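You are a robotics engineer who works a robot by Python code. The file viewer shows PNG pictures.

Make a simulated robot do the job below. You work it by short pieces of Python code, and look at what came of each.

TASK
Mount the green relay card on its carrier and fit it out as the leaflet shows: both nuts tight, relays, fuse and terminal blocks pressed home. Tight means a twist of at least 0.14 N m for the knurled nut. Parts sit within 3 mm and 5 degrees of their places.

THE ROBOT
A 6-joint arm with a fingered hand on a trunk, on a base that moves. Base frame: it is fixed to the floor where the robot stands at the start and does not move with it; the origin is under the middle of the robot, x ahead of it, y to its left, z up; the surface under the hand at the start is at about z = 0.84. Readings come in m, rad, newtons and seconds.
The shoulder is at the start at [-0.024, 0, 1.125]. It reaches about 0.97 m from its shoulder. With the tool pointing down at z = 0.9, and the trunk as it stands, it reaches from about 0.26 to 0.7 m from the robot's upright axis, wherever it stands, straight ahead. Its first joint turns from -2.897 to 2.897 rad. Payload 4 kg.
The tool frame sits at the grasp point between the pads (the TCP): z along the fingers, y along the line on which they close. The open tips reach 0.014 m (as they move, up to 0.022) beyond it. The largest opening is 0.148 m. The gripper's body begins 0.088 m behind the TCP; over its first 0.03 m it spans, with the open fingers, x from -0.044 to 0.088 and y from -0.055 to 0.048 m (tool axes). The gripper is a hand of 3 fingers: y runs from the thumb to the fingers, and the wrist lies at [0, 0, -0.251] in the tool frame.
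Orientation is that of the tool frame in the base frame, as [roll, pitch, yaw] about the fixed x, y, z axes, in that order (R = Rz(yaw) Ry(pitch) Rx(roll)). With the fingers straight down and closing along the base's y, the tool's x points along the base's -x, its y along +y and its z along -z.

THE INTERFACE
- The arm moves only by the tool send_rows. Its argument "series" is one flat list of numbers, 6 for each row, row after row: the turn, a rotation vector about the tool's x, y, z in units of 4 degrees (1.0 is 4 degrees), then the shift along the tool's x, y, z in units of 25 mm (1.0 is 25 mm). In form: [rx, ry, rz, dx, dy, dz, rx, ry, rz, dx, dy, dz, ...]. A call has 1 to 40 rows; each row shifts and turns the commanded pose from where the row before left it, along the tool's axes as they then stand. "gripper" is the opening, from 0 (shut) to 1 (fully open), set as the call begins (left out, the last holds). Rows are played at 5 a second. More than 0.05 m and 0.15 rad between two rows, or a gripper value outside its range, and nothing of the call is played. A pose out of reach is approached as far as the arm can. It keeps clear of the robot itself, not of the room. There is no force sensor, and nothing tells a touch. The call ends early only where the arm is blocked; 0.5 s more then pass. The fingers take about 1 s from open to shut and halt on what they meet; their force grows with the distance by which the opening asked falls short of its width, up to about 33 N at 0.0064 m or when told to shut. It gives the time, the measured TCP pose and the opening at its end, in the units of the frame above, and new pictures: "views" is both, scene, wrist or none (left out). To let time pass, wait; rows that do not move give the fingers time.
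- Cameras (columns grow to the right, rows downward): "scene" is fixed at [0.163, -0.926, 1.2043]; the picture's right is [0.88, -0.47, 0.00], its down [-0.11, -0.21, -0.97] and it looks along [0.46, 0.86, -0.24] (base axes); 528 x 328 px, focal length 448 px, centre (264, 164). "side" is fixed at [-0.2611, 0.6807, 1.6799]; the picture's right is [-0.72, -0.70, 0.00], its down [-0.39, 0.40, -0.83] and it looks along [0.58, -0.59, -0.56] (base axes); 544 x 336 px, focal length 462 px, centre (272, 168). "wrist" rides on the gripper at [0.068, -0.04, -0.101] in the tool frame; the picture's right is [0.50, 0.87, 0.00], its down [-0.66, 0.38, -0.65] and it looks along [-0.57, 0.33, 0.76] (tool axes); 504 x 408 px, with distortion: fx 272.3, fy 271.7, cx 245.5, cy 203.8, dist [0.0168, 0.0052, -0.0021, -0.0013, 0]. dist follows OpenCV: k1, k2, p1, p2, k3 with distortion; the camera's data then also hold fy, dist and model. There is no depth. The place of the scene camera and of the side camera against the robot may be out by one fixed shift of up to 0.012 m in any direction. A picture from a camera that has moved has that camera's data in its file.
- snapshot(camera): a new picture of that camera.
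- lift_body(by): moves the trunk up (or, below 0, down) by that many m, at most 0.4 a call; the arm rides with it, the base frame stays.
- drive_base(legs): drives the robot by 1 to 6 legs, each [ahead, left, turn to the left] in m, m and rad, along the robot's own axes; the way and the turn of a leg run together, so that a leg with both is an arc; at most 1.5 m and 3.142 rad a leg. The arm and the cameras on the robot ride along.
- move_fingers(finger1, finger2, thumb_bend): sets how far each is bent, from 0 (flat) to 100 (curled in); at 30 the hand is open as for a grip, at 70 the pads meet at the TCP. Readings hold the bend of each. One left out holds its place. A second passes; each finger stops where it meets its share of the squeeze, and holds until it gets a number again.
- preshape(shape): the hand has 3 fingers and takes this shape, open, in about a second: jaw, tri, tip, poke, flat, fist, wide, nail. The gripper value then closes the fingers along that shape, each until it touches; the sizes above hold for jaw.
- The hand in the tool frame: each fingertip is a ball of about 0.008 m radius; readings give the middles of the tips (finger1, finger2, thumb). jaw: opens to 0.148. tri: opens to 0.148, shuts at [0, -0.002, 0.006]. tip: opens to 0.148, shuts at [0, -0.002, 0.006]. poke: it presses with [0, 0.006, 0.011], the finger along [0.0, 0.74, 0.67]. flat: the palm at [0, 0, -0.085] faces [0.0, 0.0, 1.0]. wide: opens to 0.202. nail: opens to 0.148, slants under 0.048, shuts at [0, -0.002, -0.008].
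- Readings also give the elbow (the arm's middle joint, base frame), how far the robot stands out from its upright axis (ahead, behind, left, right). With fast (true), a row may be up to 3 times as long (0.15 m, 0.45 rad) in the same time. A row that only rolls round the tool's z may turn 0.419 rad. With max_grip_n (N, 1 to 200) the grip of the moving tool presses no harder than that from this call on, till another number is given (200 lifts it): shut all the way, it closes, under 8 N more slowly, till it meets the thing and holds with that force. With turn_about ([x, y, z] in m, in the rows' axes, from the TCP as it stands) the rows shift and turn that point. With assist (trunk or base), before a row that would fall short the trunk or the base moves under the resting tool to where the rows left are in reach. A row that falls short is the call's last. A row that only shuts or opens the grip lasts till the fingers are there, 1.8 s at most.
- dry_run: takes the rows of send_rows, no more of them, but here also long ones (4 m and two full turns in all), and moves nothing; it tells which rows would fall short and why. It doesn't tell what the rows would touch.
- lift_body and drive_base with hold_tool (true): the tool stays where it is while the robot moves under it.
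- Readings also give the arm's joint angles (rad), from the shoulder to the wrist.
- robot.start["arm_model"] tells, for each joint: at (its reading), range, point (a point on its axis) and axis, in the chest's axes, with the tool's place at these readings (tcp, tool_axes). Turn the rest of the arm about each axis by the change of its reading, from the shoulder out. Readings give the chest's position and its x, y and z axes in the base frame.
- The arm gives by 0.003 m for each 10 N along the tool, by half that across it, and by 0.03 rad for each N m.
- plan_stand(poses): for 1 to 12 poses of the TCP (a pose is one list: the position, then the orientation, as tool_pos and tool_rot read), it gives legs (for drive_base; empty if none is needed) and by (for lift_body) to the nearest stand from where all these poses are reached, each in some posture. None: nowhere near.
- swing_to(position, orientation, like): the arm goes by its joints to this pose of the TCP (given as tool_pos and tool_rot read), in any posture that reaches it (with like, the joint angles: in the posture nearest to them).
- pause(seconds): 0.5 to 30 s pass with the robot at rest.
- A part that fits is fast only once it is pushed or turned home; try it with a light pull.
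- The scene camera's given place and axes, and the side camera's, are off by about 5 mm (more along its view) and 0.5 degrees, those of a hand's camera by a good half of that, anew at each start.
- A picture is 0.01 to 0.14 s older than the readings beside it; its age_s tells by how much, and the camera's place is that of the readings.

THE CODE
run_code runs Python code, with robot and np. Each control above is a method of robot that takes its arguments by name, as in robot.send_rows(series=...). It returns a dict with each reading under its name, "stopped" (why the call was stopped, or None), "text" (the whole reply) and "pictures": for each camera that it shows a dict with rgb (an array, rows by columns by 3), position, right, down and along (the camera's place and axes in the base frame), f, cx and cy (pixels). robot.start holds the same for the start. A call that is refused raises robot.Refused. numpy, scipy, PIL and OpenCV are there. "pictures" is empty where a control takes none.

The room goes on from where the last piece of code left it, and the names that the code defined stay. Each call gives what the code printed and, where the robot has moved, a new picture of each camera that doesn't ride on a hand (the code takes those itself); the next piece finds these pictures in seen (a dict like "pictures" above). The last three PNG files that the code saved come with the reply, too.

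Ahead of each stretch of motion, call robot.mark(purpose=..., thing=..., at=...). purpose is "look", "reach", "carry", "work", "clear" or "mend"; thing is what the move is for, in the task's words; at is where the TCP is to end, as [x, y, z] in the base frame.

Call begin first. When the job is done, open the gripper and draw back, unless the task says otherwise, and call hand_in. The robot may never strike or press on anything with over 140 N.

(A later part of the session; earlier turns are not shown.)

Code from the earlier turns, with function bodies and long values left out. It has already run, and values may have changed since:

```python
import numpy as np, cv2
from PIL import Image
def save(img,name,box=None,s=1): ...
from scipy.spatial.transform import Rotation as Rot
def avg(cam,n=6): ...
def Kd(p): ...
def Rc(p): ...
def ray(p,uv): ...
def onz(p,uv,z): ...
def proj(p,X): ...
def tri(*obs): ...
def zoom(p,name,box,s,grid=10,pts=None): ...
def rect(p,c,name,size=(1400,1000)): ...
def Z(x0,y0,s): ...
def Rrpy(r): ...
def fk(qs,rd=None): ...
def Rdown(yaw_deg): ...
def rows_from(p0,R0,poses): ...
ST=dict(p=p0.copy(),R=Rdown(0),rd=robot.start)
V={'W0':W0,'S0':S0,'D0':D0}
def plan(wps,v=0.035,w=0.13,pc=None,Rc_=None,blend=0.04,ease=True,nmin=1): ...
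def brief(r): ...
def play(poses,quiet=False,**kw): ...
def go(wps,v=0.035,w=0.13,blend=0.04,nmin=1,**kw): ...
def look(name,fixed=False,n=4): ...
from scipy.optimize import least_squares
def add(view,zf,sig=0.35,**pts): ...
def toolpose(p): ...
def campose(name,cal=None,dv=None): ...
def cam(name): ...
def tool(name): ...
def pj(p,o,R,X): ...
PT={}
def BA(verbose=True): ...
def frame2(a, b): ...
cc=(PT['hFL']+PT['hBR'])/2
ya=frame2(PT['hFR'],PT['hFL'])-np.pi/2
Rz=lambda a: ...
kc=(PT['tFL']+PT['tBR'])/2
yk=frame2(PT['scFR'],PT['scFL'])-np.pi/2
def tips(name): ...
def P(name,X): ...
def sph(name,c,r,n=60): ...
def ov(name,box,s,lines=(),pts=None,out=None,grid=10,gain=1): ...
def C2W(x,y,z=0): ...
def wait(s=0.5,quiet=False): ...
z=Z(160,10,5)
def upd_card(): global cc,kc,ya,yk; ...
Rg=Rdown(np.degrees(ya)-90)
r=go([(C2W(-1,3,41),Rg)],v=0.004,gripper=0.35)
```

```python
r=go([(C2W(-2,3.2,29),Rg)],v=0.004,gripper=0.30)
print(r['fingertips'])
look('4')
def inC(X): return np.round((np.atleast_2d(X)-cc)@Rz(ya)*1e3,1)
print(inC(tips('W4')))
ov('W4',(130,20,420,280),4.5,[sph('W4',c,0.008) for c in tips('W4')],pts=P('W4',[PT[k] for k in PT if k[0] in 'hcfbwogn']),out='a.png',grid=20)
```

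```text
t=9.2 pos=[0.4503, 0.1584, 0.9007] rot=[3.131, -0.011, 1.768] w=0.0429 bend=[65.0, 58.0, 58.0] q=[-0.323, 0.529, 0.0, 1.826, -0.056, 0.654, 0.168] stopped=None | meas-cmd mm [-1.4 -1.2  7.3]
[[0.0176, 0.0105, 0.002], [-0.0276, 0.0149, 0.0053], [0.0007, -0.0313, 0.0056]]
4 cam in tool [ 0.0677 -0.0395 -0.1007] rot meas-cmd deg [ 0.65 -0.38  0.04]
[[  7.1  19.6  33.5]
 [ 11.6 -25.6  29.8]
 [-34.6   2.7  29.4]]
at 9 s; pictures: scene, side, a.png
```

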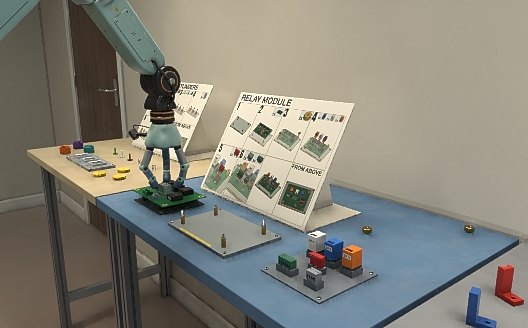

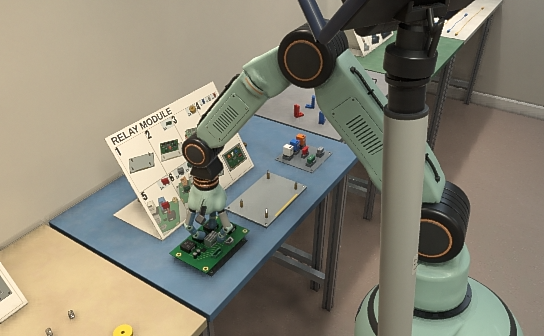

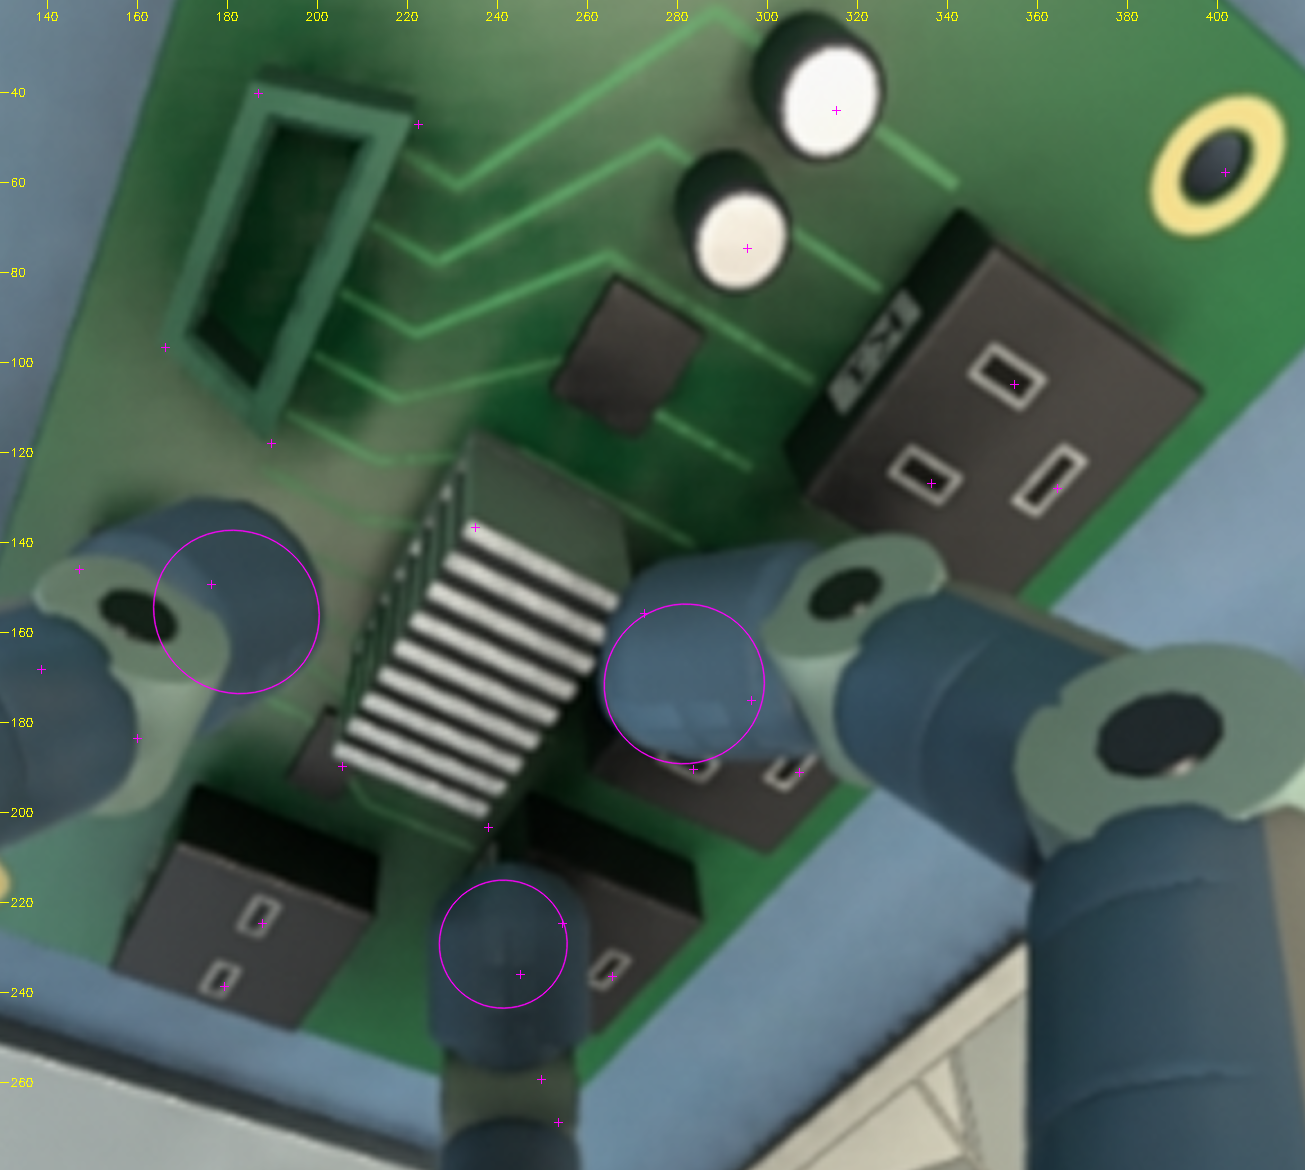

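```python
robot.mark(purpose='mend',thing='green relay card (heat sink)',at=list(C2W(-2,3.2,39)))
r=go([(C2W(-2,3.2,39),Rg)],v=0.006)
print(r['fingertips'])
def fingers(a,b,c):
    kw={k:v for k,v in zip(('finger1','finger2','thumb_bend'),(a,b,c)) if v is not None}
    r=robot.move_fingers(**kw);ST['rd']=r;print(brief(r),'\n tips',r['fingertips'],'| meas-cmd mm',np.round((np.array(r['tool_pos'])-ST['p'])*1e3,1));return r
r=fingers(58.5,58.5,58.5)
look('5')
print(inC(tips('W5')))
ov('W5',(130,20,420,280),4.5,[sph('W5',c,0.008) for c in tips('W5')],pts=P('W5',[PT[k] for k in PT if k[0] in 'hcfbwogn']),out='a.png',grid=20)
```

```text
t=10.3 pos=[0.4511, 0.159, 0.9018] rot=[3.139, -0.002, 1.77] w=0.0438 bend=[57.0, 58.0, 58.0] q=[-0.328, 0.525, 0.0, 1.82, -0.066, 0.67, 0.18] stopped=None | meas-cmd mm [-0.6 -0.6 -1.6]
[[0.0266, 0.0159, 0.0058], [-0.0276, 0.0149, 0.0053], [0.0007, -0.0313, 0.0056]]
t=11.2 pos=[0.4512, 0.159, 0.9018] rot=[3.139, -0.002, 1.77] w=0.0377 bend=[58.0, 58.0, 58.0] q=[-0.33, 0.525, 0.0, 1.82, -0.068, 0.67, 0.182] stopped=None 
 tips [[0.0265, 0.015, 0.0061], [-0.0276, 0.0149, 0.0053], [0.0007, -0.0313, 0.0056]] | meas-cmd mm [-0.5 -0.6 -1.6]
5 cam in tool [ 0.0692 -0.0404 -0.1018] rot meas-cmd deg [ 0.05 -0.09  0.23]
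[[ 12.5  29.7  32.1]
 [ 12.6 -24.4  32.8]
 [-33.7   3.8  32.5]]
at 11 s; pictures: scene, side, a.png
```

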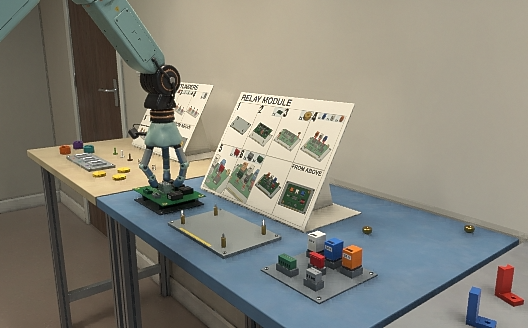

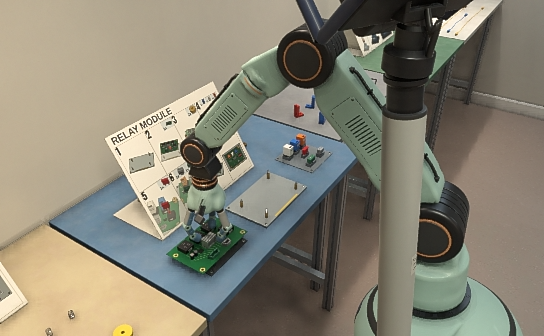

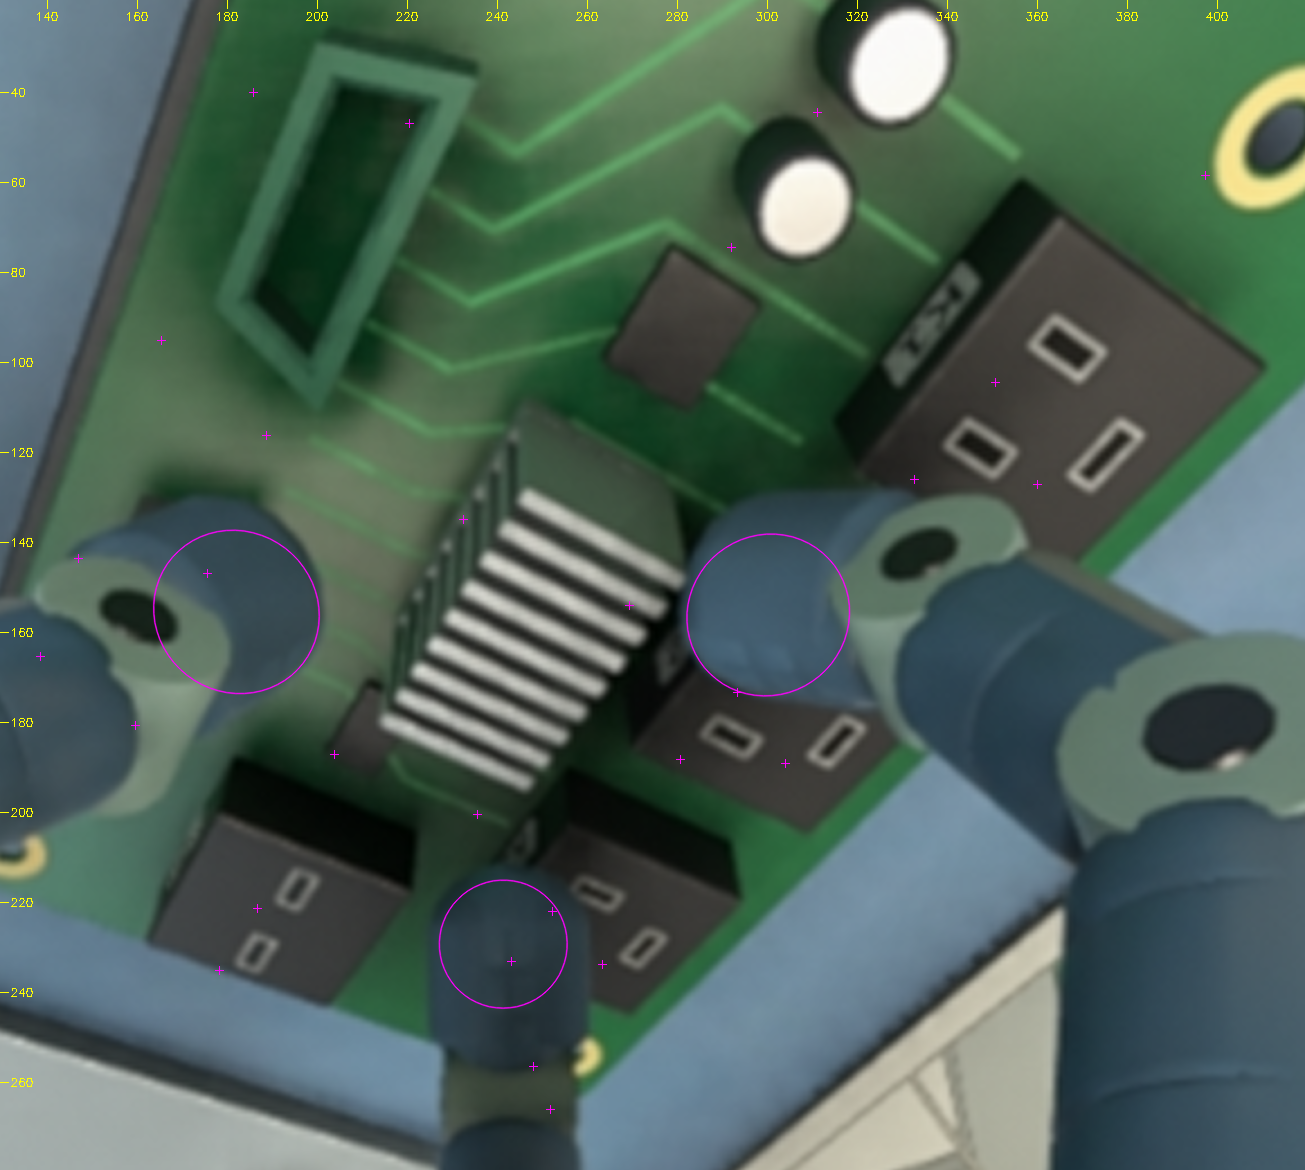

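```python
CM={k:Rz(ya).T@(PT[k]-cc) for k in PT if k[0] in 'hcfbwogn' and k!='nut1'}
def ortho(name,X,R,half,res=0.0002,color=False):
    n=int(round(half/res));g=np.arange(-n,n+1)*res
    gx,gy=np.meshgrid(g,g)
    Q=X+gx.reshape(-1,1)*R[:,0]+gy.reshape(-1,1)*R[:,1]
    uv=P(name,Q).astype(np.float32).reshape(2*n+1,2*n+1,2)
    img=V[name]['rgb'].astype(np.float32)
    o=cv2.remap(img,uv[...,0],uv[...,1],cv2.INTER_CUBIC,borderMode=cv2.BORDER_CONSTANT)
    return o if color else o.mean(2)
TP={}
cc0,ya0=cc.copy(),ya
for k,v,h in [('hFR','W1',.007),('hBR','W2',.007),('hBL','W2',.007),('fR','W1',.005),('fL','W1',.005),('bR','W1',.005),('bL','W1',.005),('bB','W1',.005),('wR','W2',.005),('wL','W2',.005),('wB','W2',.005),('oR','W2',.005),('oL','W2',.005),('oB','W2',.005),('cap1','W2',.0055),('cap2','W1',.0055)]:
    t=ortho(v,PT[k],Rz(ya0),h); 
    if k[0] in 'hc': t=(t+t[::-1]+t[:,::-1]+t[::-1,::-1])/4
    else: t=(t+t[::-1,::-1])/2
    TP[k]=t
TP['hFL']=TP['hFR']
def match(name,X,R,t,search,res=0.0002):
    h=(t.shape[0]//2)*res
    o=ortho(name,X,R,h+search,res)
    m=cv2.matchTemplate(o,t,cv2.TM_CCOEFF_NORMED)
    j,i=np.unravel_index(np.argmax(m),m.shape);sc=m[j,i];n=m.shape[0]//2
    if i in(0,2*n) or j in (0,2*n): return None,0
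    sp=lambda a,b,c:(a-c)/(2*(a-2*b+c))
    dx=i-n+sp(*m[j,i-1:i+2]);dy=j-n+sp(*m[j-1:j+2,i])
    return P(name,X+res*(dx*R[:,0]+dy*R[:,1]))[0],sc
def fit_card(name,c,R,search=0.003,free=False,z=None,verbose=True,thr=0.85):
    for it in range(3):
        ob={}
        for k,t in TP.items():
            uv,sc=match(name,c+R@CM[k],R,t,search if it==0 else 0.0012)
            if sc>thr: ob[k]=uv
        M=np.array([CM[k] for k in ob]);U=np.array(list(ob.values()))
        c_,R_=c,R
        def un(x): return c_+x[:3],Rot.from_rotvec(x[3:]).as_matrix()@R_
        def f(x):
            a,b=un(x);r=((P(name,a+M@b.T)-U)/0.25).ravel()
            if not free: r=np.r_[r,b[:2,2]/0.001,(a[2]-(c_[2] if z is None else z))/0.0006]
            return r
        s=least_squares(f,np.zeros(6),x_scale=.001,loss='soft_l1');c,R=un(s.x)
    sd=np.sqrt(np.diag(np.linalg.pinv(s.jac.T@s.jac)))
    if verbose: print(name,'card',c,'rpy',np.round(Rot.from_matrix(R).as_euler('xyz',degrees=True),2),'sd',np.round(sd*1e3,1),list(ob),'rms',np.round(np.sqrt(np.mean((P(name,c+M@R.T)-U)**2)),2))
    return c,R,ob
for n in ('W1','W2','W3','W4'): fit_card(n,cc0,Rz(ya0),z=cc0[2])
c,R,ob=fit_card('W5',C2W(4.5,5.5),Rz(ya0),0.004,z=cc0[2])
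c,R,ob=fit_card('W5',c,R,0.002,free=True)
c,R,ob=fit_card('W5',c,R,0.002,z=cc0[2])
cc=c;ya=Rot.from_matrix(R).as_euler('xyz')[2]
print(inC(tips('W5')))
```

```text
W1 card [0.4544 0.1569 0.8646] rpy [ 0.    0.   11.18] sd [0.1 0.1 0.3 1.  1.  1.4] ['hFR', 'hBR', 'fR', 'fL', 'bR', 'bL', 'bB', 'wR', 'wL', 'wB', 'oR', 'cap1', 'cap2'] rms 0.1
W2 card [0.4544 0.1569 0.8642] rpy [-0.02  0.01 11.16] sd [0.1 0.1 0.2 1.1 1.  1. ] ['hFR', 'hBR', 'hBL', 'bR', 'bL', 'bB', 'wR', 'wL', 'wB', 'oR', 'oL', 'oB', 'cap1', 'cap2'] rms 0.18
W3 card [0.4544 0.1568 0.8642] rpy [-0.01  0.   11.14] sd [0.1 0.  0.2 0.9 1.  1.1] ['hBL', 'fR', 'fL', 'oR', 'oL', 'oB', 'cap1', 'cap2'] rms 0.05
W4 card [0.4536 0.1568 0.8634] rpy [-0.02  0.01 11.09] sd [0.1 0.  0.1 1.  1.  1.1] ['hBL', 'fR', 'fL', 'oR', 'oL', 'oB', 'cap1', 'cap2'] rms 0.1
W5 card [0.4567 0.1636 0.8643] rpy [-0.03  0.01 10.88] sd [0.1 0.  0.1 1.  1.  1. ] ['hBL', 'fR', 'fL', 'bB', 'wR', 'wB', 'oR', 'oL', 'oB', 'cap1', 'cap2'] rms 0.09
W5 card [0.4567 0.1636 0.8643] rpy [-0.1   0.1  10.85] sd [0.1 0.  0.2 2.  4.1 1.1] ['hBL', 'fR', 'fL', 'bB', 'wR', 'wB', 'oR', 'oL', 'oB', 'cap1', 'cap2'] rms 0.08
W5 card [0.4567 0.1636 0.8643] rpy [-0.03  0.01 10.88] sd [0.1 0.  0.1 1.  1.  1. ] ['hBL', 'fR', 'fL', 'bB', 'wR', 'wB', 'oR', 'oL', 'oB', 'cap1', 'cap2'] rms 0.09
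[[  8.7  23.7  32.2]
 [  9.1 -30.4  33. ]
 [-37.4  -2.6  32.6]]
at 11 s; pictures: none, as the robot has not moved
```

```python
Rg=Rdown(np.degrees(ya)-90-0.1)
OFF=np.array([0.0005,0.0003,0.0005])  # command offset seen so far
robot.mark(purpose='reach',thing='green relay card (heat sink)',at=list(C2W(-9,3,27)))
r=fingers(56.2,56.2,62.5)
r=go([(C2W(-9,3,39)+OFF,Rg),(C2W(-9,3,27)+OFF,Rg)],v=0.004,blend=0.003)
print(r['fingertips'])
look('6')
c,R,ob=fit_card('W6',cc,Rz(ya),0.003,z=cc0[2])
def inF(X,c,R): return np.round((np.atleast_2d(X)-c)@R*1e3,1)
print(inF(tips('W6'),c,R))
ov('W6',(130,20,420,280),4.5,[sph('W6',c_,0.008) for c_ in tips('W6')],pts=P('W6',[c+R@CM[k] for k in CM]),out='a.png',grid=20)
```

```text
t=12.1 pos=[0.4512, 0.159, 0.9018] rot=[3.139, -0.002, 1.77] w=0.0341 bend=[56.0, 56.0, 62.0] q=[-0.33, 0.525, 0.0, 1.82, -0.066, 0.67, 0.182] stopped=None 
 tips [[0.0292, 0.0167, 0.0058], [-0.0302, 0.0175, 0.0059], [0.0003, -0.0231, 0.0058]] | meas-cmd mm [-0.5 -0.6 -1.6]
t=13.8 pos=[0.4465, 0.1641, 0.8905] rot=[3.141, -0.003, 1.76] w=0.0341 bend=[56.0, 56.0, 62.0] q=[-0.34, 0.541, 0.0, 1.836, -0.072, 0.641, 0.206] stopped=None | meas-cmd mm [-1.3 -1.1 -1.3]
[[0.0292, 0.0167, 0.0058], [-0.0302, 0.0175, 0.0059], [0.0003, -0.0231, 0.0058]]
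6 cam in tool [ 0.0683 -0.0405 -0.1018] rot meas-cmd deg [-0.01 -0.    0.05]
W6 card [0.4566 0.1635 0.8639] rpy [-0.03  0.03 10.85] sd [0.1 0.  0.1 1.  1.1 1. ] ['hFR', 'hBL', 'fR', 'fL', 'bB', 'wR', 'wL', 'wB', 'oL', 'cap1', 'cap2'] rms 0.18
[[  6.5  31.5  21.5]
 [  7.3 -27.9  21.3]
 [-33.3   2.6  21.4]]
at 14 s; pictures: scene, side, a.png
```

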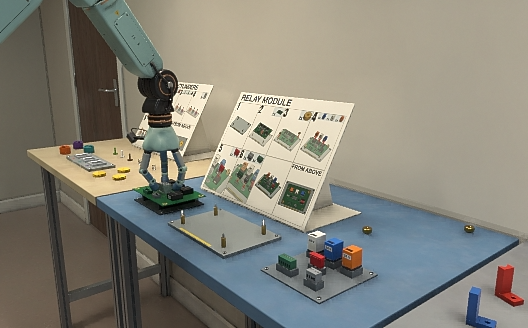

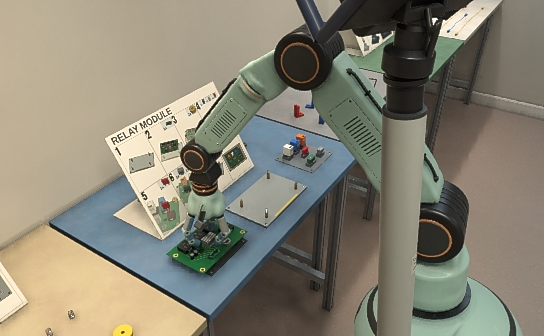

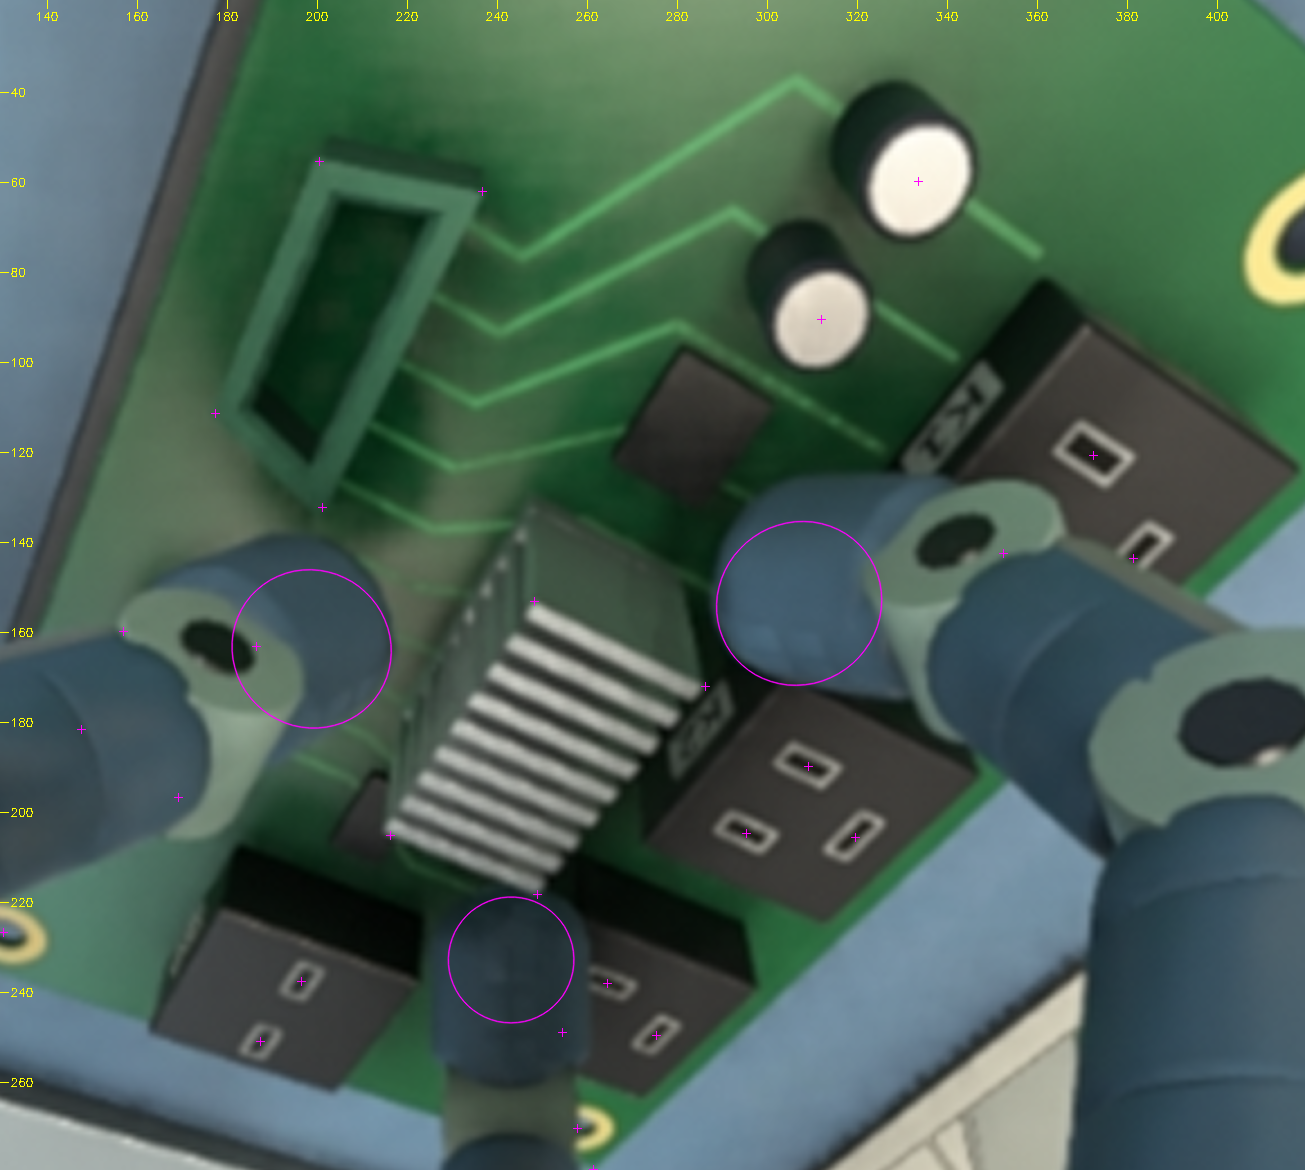

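```python
r=go([(ST['p']+Rz(ya)@np.array([0.0012,0.0008,-0.0013]),Rg)],v=0.004,quiet=True)
def grip(g,n=1,**kw):
    r=robot.send_rows(series=[0.0]*6*n,gripper=g,**kw);ST['rd']=r
    print(brief(r),'\n tips',r['fingertips'],'| meas-cmd mm',np.round((np.array(r['tool_pos'])-ST['p'])*1e3,1));return r
r=grip(0.0,max_grip_n=25)
look('7')
c,R,ob=fit_card('W7',cc,Rz(ya),0.005,free=True)
print(inF(tips('W7'),c,R))
ov('W7',(130,20,420,280),4.5,[sph('W7',c_,0.008) for c_ in tips('W7')],pts=P('W7',[c+R@CM[k] for k in CM]),out='a.png',grid=20)
```

```text
t=15.3 pos=[0.4476, 0.1639, 0.8896] rot=[3.139, -0.003, 1.76] w=0.023 bend=[60.0, 61.0, 67.0] q=[-0.34, 0.546, 0.0, 1.831, -0.072, 0.639, 0.206] stopped=None 
 tips [[0.0239, 0.0119, 0.006], [-0.021, 0.0113, 0.0055], [0.0002, -0.0121, 0.0051]] | meas-cmd mm [-1.2 -2.3 -0.9]
7 cam in tool [ 0.0693 -0.0404 -0.1012] rot meas-cmd deg [ 0.1  -0.07  0.02]
W7 card [0.4577 0.1634 0.8641] rpy [-0.04  0.28 11.3 ] sd [0.1 0.  0.1 1.8 3.7 1.1] ['hBL', 'fR', 'fL', 'bB', 'wR', 'wL', 'wB', 'oL', 'oB', 'cap1', 'cap2'] rms 0.08
[[  2.2  26.7  19.7]
 [  1.2 -18.2  20.1]
 [-22.    3.2  20.4]]
at 15 s; pictures: scene, side, a.png
```

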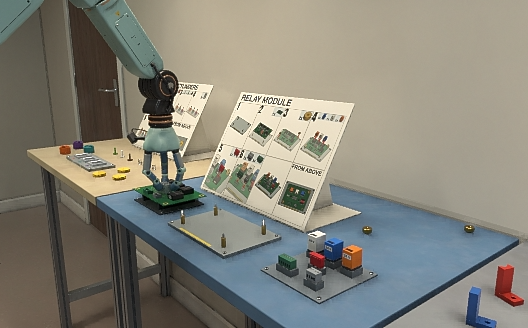

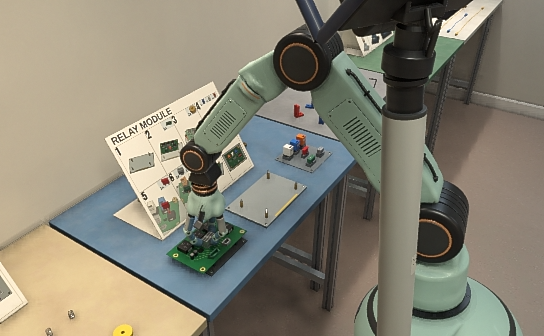

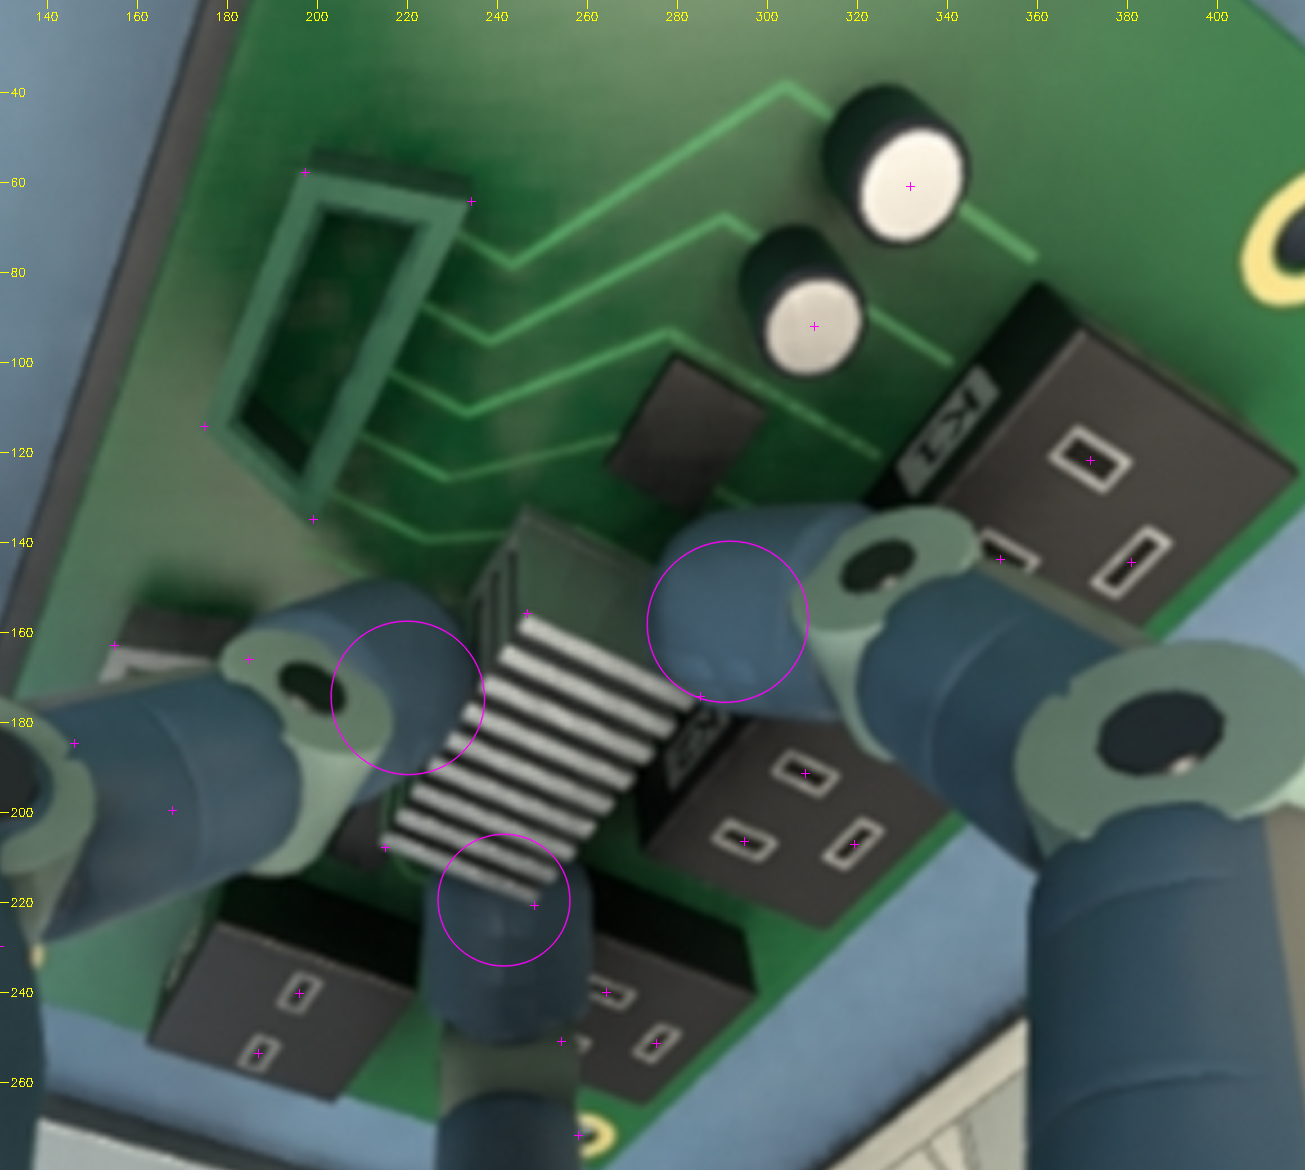

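```python
def inhand(name,c,R):
    t,Rt=tool(name);return Rt.T@(c-t),Rt.T@R
H7=inhand('W7',c,R);print(H7[0],Rot.from_matrix(H7[1]).as_euler('xyz',degrees=True))
robot.mark(purpose='carry',thing='green relay card',at=[0.489,-0.093,0.893])
pA=ST['p']+np.array([0,0,0.042]); pB=pA+Rz(ya)@np.array([0,-0.06,0.003])
r=go([(pA,Rg),(pB,Rg)],v=0.014,blend=0.015)
print(r['fingertips'])
look('8')
t,Rt=tool('W8')
c,R,ob=fit_card('W8',t+Rt@H7[0],Rt@H7[1],0.005,free=True)
H8=inhand('W8',c,R);print(H8[0],Rot.from_matrix(H8[1]).as_euler('xyz',degrees=True))
ov('W8',(0,0,504,408),2.6,pts=P('W8',[c+R@CM[k] for k in CM]+[PT[k] for k in PT if k[0] in 'spt']),out='a.png',grid=20)
Image.fromarray(cv2.resize(np.uint8(np.clip(ortho('W3',PT['hBL'],Rz(ya0),0.008,0.0001,True),0,255)),None,fx=4,fy=4)).save('b.png')
```

```text
[-0.0028  0.0098  0.0256] [179.8548  -0.3822  89.5269]
t=17.8 pos=[0.4601, 0.1072, 0.9351] rot=[3.141, -0.003, 1.76] w=0.0233 bend=[61.0, 61.0, 67.0] q=[-0.223, 0.45, 0.0, 1.831, -0.042, 0.73, 0.063] stopped=None | meas-cmd mm [-0.1 -0.  -0.4]
[[0.0216, 0.0121, 0.0057], [-0.021, 0.0123, 0.0044], [-0.0005, -0.0109, 0.0058]]
8 cam in tool [ 0.068  -0.0393 -0.1019] rot meas-cmd deg [ 0.12 -0.01  0.04]
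W8 card [0.4711 0.106  0.9104] rpy [-0.37  2.29 11.25] sd [0.2 0.1 0.2 3.2 4.4 1.7] ['fR', 'fL', 'bB', 'wR', 'wL', 'wB', 'oL', 'oB', 'cap1', 'cap2'] rms 0.09
[-0.0029  0.0102  0.0252] [179.5139  -2.3435  89.5865]
at 18 s; pictures: scene, side, a.png, b.png
```

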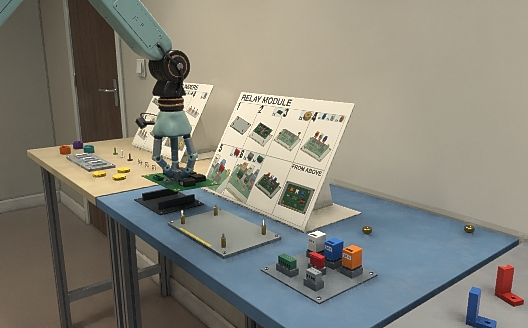

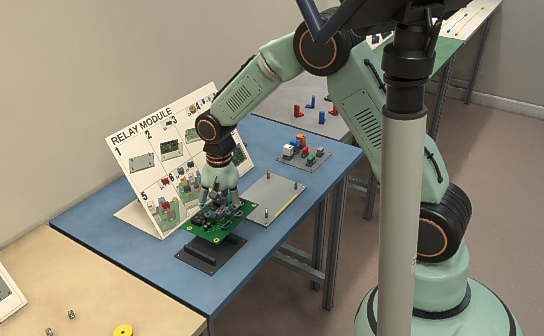

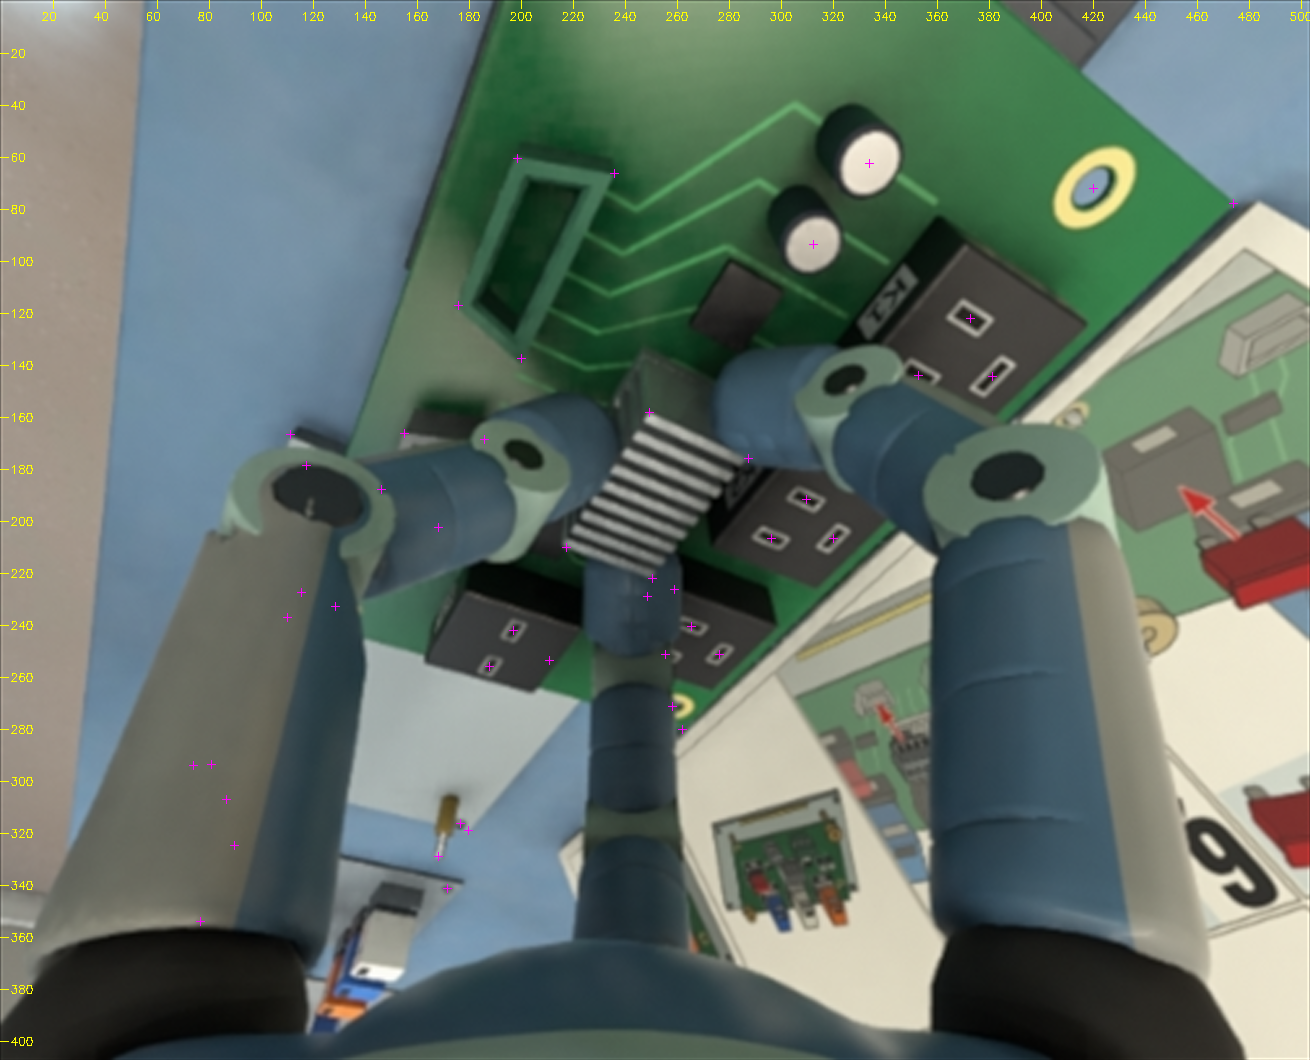

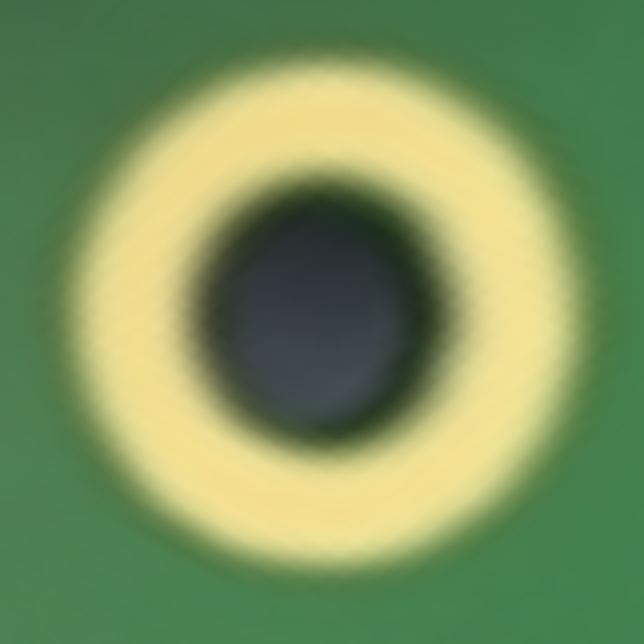

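```python
_ortho=ortho
def ring_t(res=0.0002):
    g=np.arange(-38,39)*res;r=np.hypot(*np.meshgrid(g,g))
    return cv2.GaussianBlur(np.float32((r>0.0034)&(r<0.0064)),(0,0),2)
for k in ('hFR','hFL','hBR','hBL'): TP[k]=ring_t()
def match(name,X,R,t,search,res=0.0002):
    h=(t.shape[0]//2)*res
    o=ortho(name,X,R,h+search,res,True)
    o=np.float32(o[...,0]-0.5*o[...,2]) if t.max()<2 else o.mean(2)
    m=cv2.matchTemplate(o,t,cv2.TM_CCOEFF_NORMED)
    j,i=np.unravel_index(np.argmax(m),m.shape);sc=m[j,i];n=m.shape[0]//2
    if i in(0,2*n) or j in (0,2*n): return None,0
    sp=lambda a,b,c:(a-c)/(2*(a-2*b+c))
    dx=i-n+sp(*m[j,i-1:i+2]);dy=j-n+sp(*m[j-1:j+2,i])
    return P(name,X+res*(dx*R[:,0]+dy*R[:,1]))[0],sc
c,R,ob=fit_card('W8',c,R,0.003,free=True)
H8=inhand('W8',c,R)
def tool_for(c,R,H):
    Rt=R@H[1].T;return c-Rt@H[0],Rt
ykk=np.radians(11.33)
pt,Rt=tool_for(kc+[0,0,0.008],Rz(ykk),H8)
OFF=np.array([0.0004,0.0005,0.0006])
r=go([(pt+OFF+[0,0.01,0.02],Rt),(pt+OFF,Rt)],v=0.022,blend=0.015)
print(r['fingertips'])
look('9',True)
t,Rt=tool('W9')
c,R,ob=fit_card('W9',t+Rt@H8[0],Rt@H8[1],0.004,free=True)
H9=inhand('W9',c,R);print(H9[0],Rot.from_matrix(H9[1]).as_euler('xyz',degrees=True))
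for k in ('FL','FR','BL','BR'): print(k,np.round(Rz(ykk).T@(c+R@CM['h'+k]-PT['t'+k])*1e3,1))
ov('W9',(0,0,504,408),2.6,pts=P('W9',[c+R@CM[k] for k in CM]+[PT[k] for k in PT if k[0] in 'spt']),out='a.png',grid=20)
ov('S9',(160,185,290,260),10,pts=P('S9',[c+R@CM[k] for k in CM if k[0] in 'hc']),out='b.png')
ov('D9',(215,155,315,235),12,pts=P('D9',[c+R@CM[k] for k in CM if k[0] in 'hc']),out='c.png')
```

```text
W8 card [0.4712 0.106  0.9104] rpy [-0.4   2.21 11.23] sd [0.1 0.  0.1 1.8 3.6 1.2] ['hBL', 'fR', 'fL', 'bB', 'wR', 'wL', 'wB', 'oL', 'oB', 'cap1', 'cap2'] rms 0.09
t=20.6 pos=[0.4855, -0.0924, 0.9086] rot=[3.104, -0.005, 1.761] w=0.0233 bend=[61.0, 61.0, 67.0] q=[0.194, 0.525, 0.0, 1.784, 0.07, 0.672, -0.435] stopped=None | meas-cmd mm [-2.1  0.2 -2.7]
[[0.0217, 0.0132, 0.0067], [-0.0211, 0.0131, 0.0054], [-0.0005, -0.0109, 0.0058]]
9 cam in tool [ 0.0669 -0.0401 -0.1034] rot meas-cmd deg [-0.25  0.18  0.03]
W9 card [ 0.4976 -0.0943  0.8849] rpy [-0.2   0.64 11.31] sd [0.1 0.  0.2 1.9 3.6 1.3] ['hBL', 'fR', 'fL', 'bB', 'wR', 'wL', 'wB', 'oL', 'oB', 'cap1', 'cap2'] rms 0.1
[-0.0029  0.0106  0.0252] [179.521   -2.7209  89.577 ]
FL [-1.6  0.2  7.3]
FR [-1.8 -0.6 12.7]
BL [-1.4 -0.5 11.2]
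BR [-1.  -1.1  6.7]
at 21 s; pictures: scene, side, a.png, b.png, c.png
```

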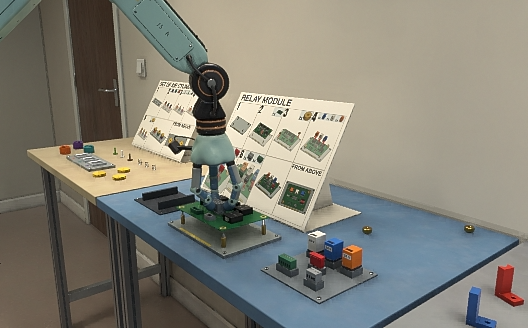

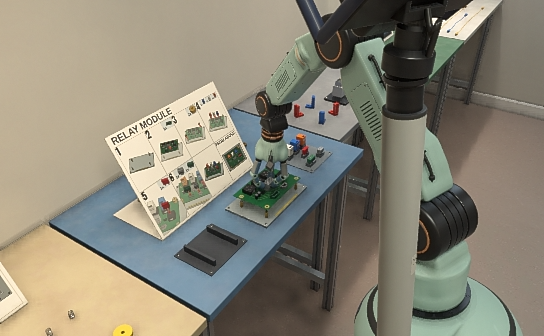

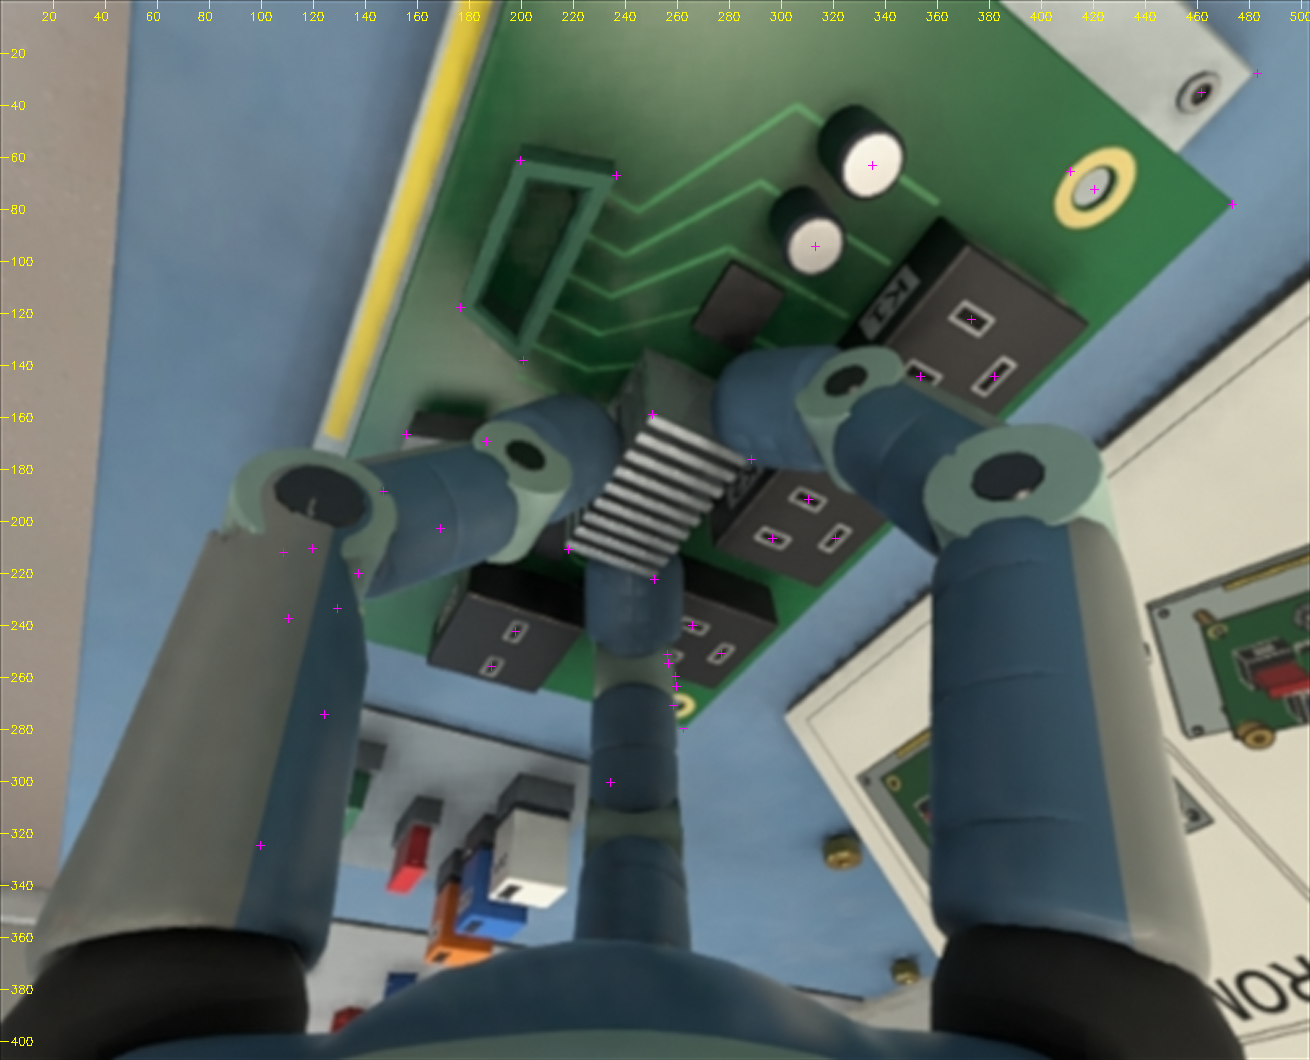

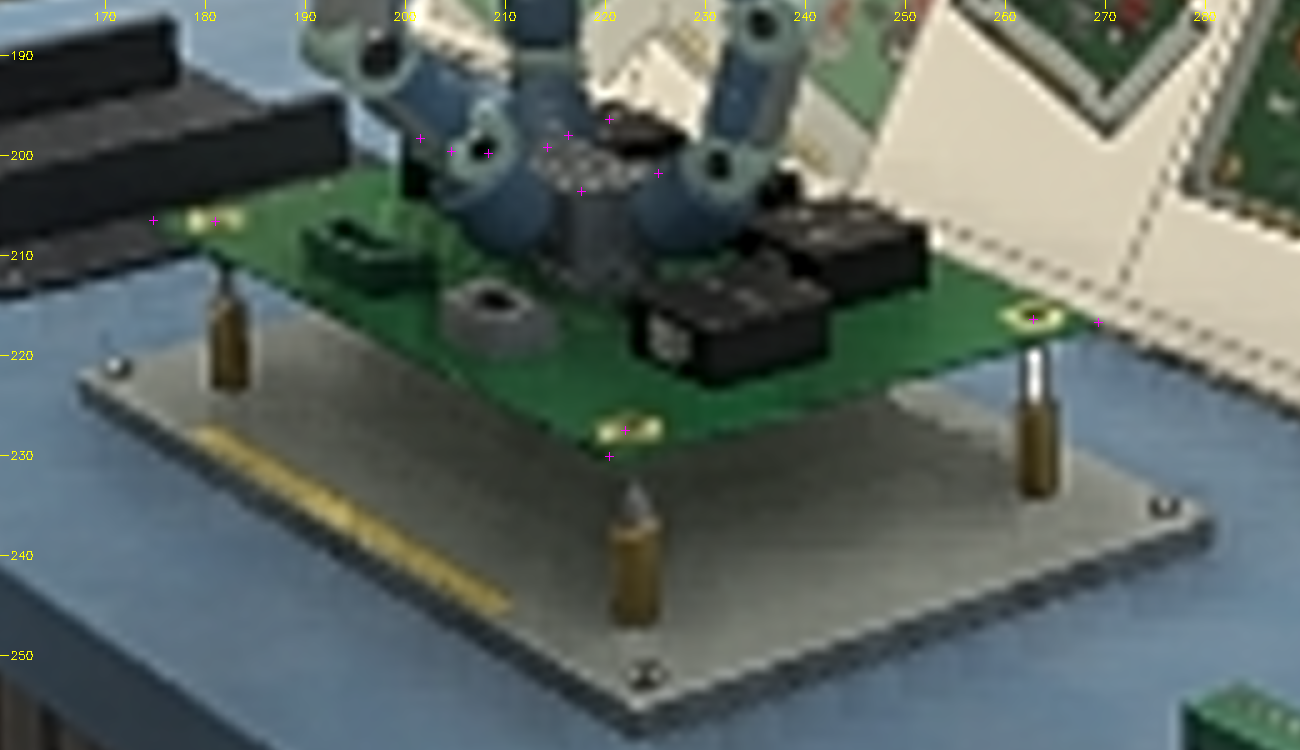

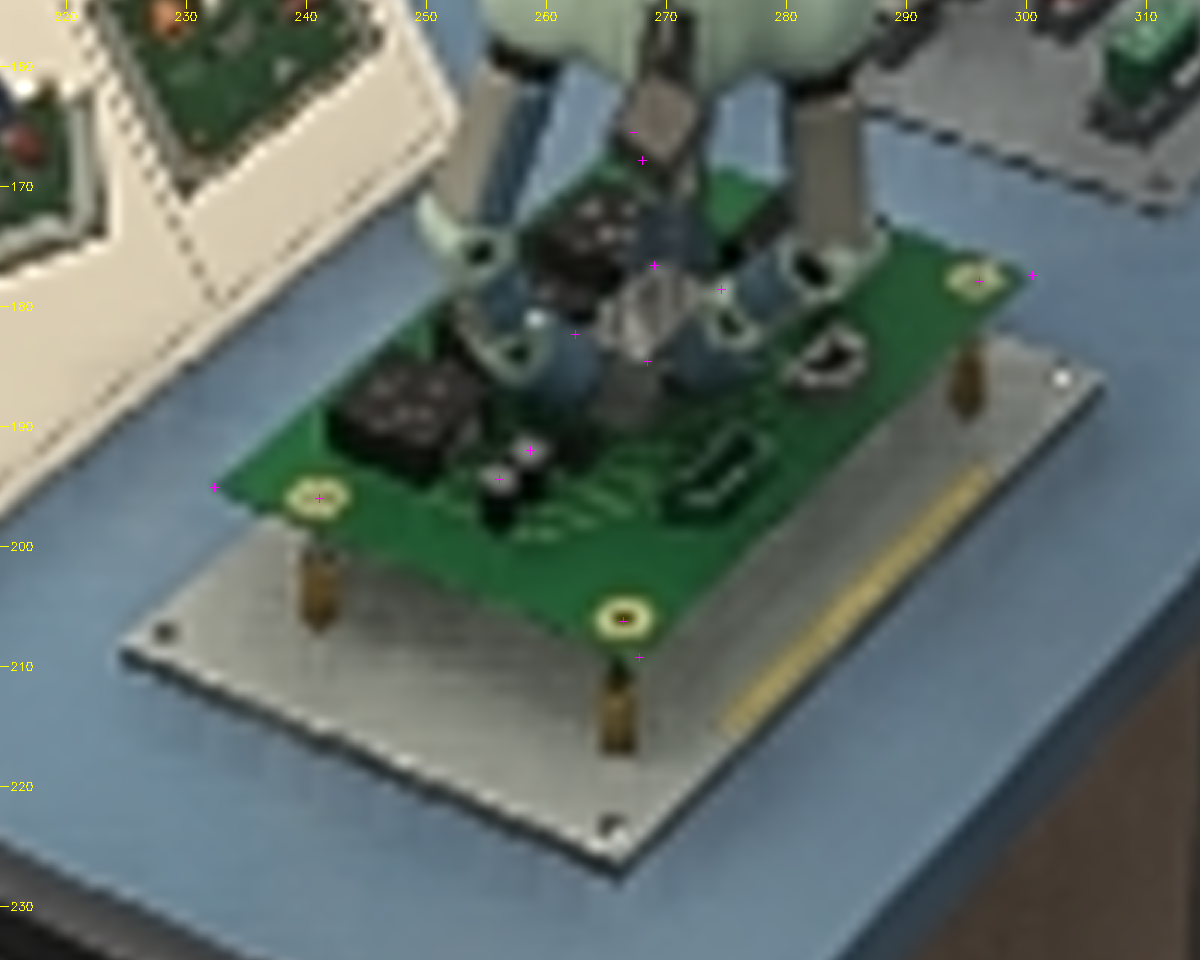

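```python
d=Rz(ykk)@np.array([0.0011,0.0004,0])
p1=ST['p']+d
r=go([(p1+[0,0,-0.002],None),(p1+[0,0,-0.011],None)],v=0.003,blend=0.001)
look('10')
t,Rt=tool('W10')
c,R,ob=fit_card('W10',t+Rt@H9[0],Rt@H9[1],0.004,free=True)
H10=inhand('W10',c,R);print(H10[0],Rot.from_matrix(H10[1]).as_euler('xyz',degrees=True))
for k in ('FL','FR','BL','BR'): print(k,np.round(Rz(ykk).T@(c+R@CM['h'+k]-PT['t'+k])*1e3,1))
ov('W10',(370,10,504,110),8,pts=P('W10',[c+R@CM[k] for k in CM]+[PT[k] for k in PT if k[0] in 'spt']),out='a.png',grid=20)
zoom(avg('scene'),'b.png',(160,185,290,260),10)
```

```text
t=22.1 pos=[0.4875, -0.092, 0.8993] rot=[3.099, -0.007, 1.761] w=0.0236 bend=[61.0, 62.0, 67.0] q=[0.194, 0.543, 0.0, 1.787, 0.082, 0.648, -0.445] stopped=None | meas-cmd mm [-1.1 -0.  -1. ]
10 cam in tool [ 0.0679 -0.0407 -0.102 ] rot meas-cmd deg [-0.01 -0.31 -0.04]
W10 card [ 0.4995 -0.0935  0.8756] rpy [-1.73 -1.8  11.56] sd [0.1 0.  0.1 1.8 3.7 1.3] ['hBL', 'fR', 'fL', 'bL', 'bB', 'wR', 'wL', 'wB', 'oL', 'oB', 'cap1', 'cap2'] rms 0.09
[-0.0032  0.0111  0.0247] [177.8231  -0.6476  89.2879]
FL [ 0.2  0.4 -6.3]
FR [ 0.6 -0.3  3.4]
BL [0.4 0.  1.3]
BR [ 1.4 -0.4  1.7]
at 22 s; pictures: scene, side, a.png, b.png
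```

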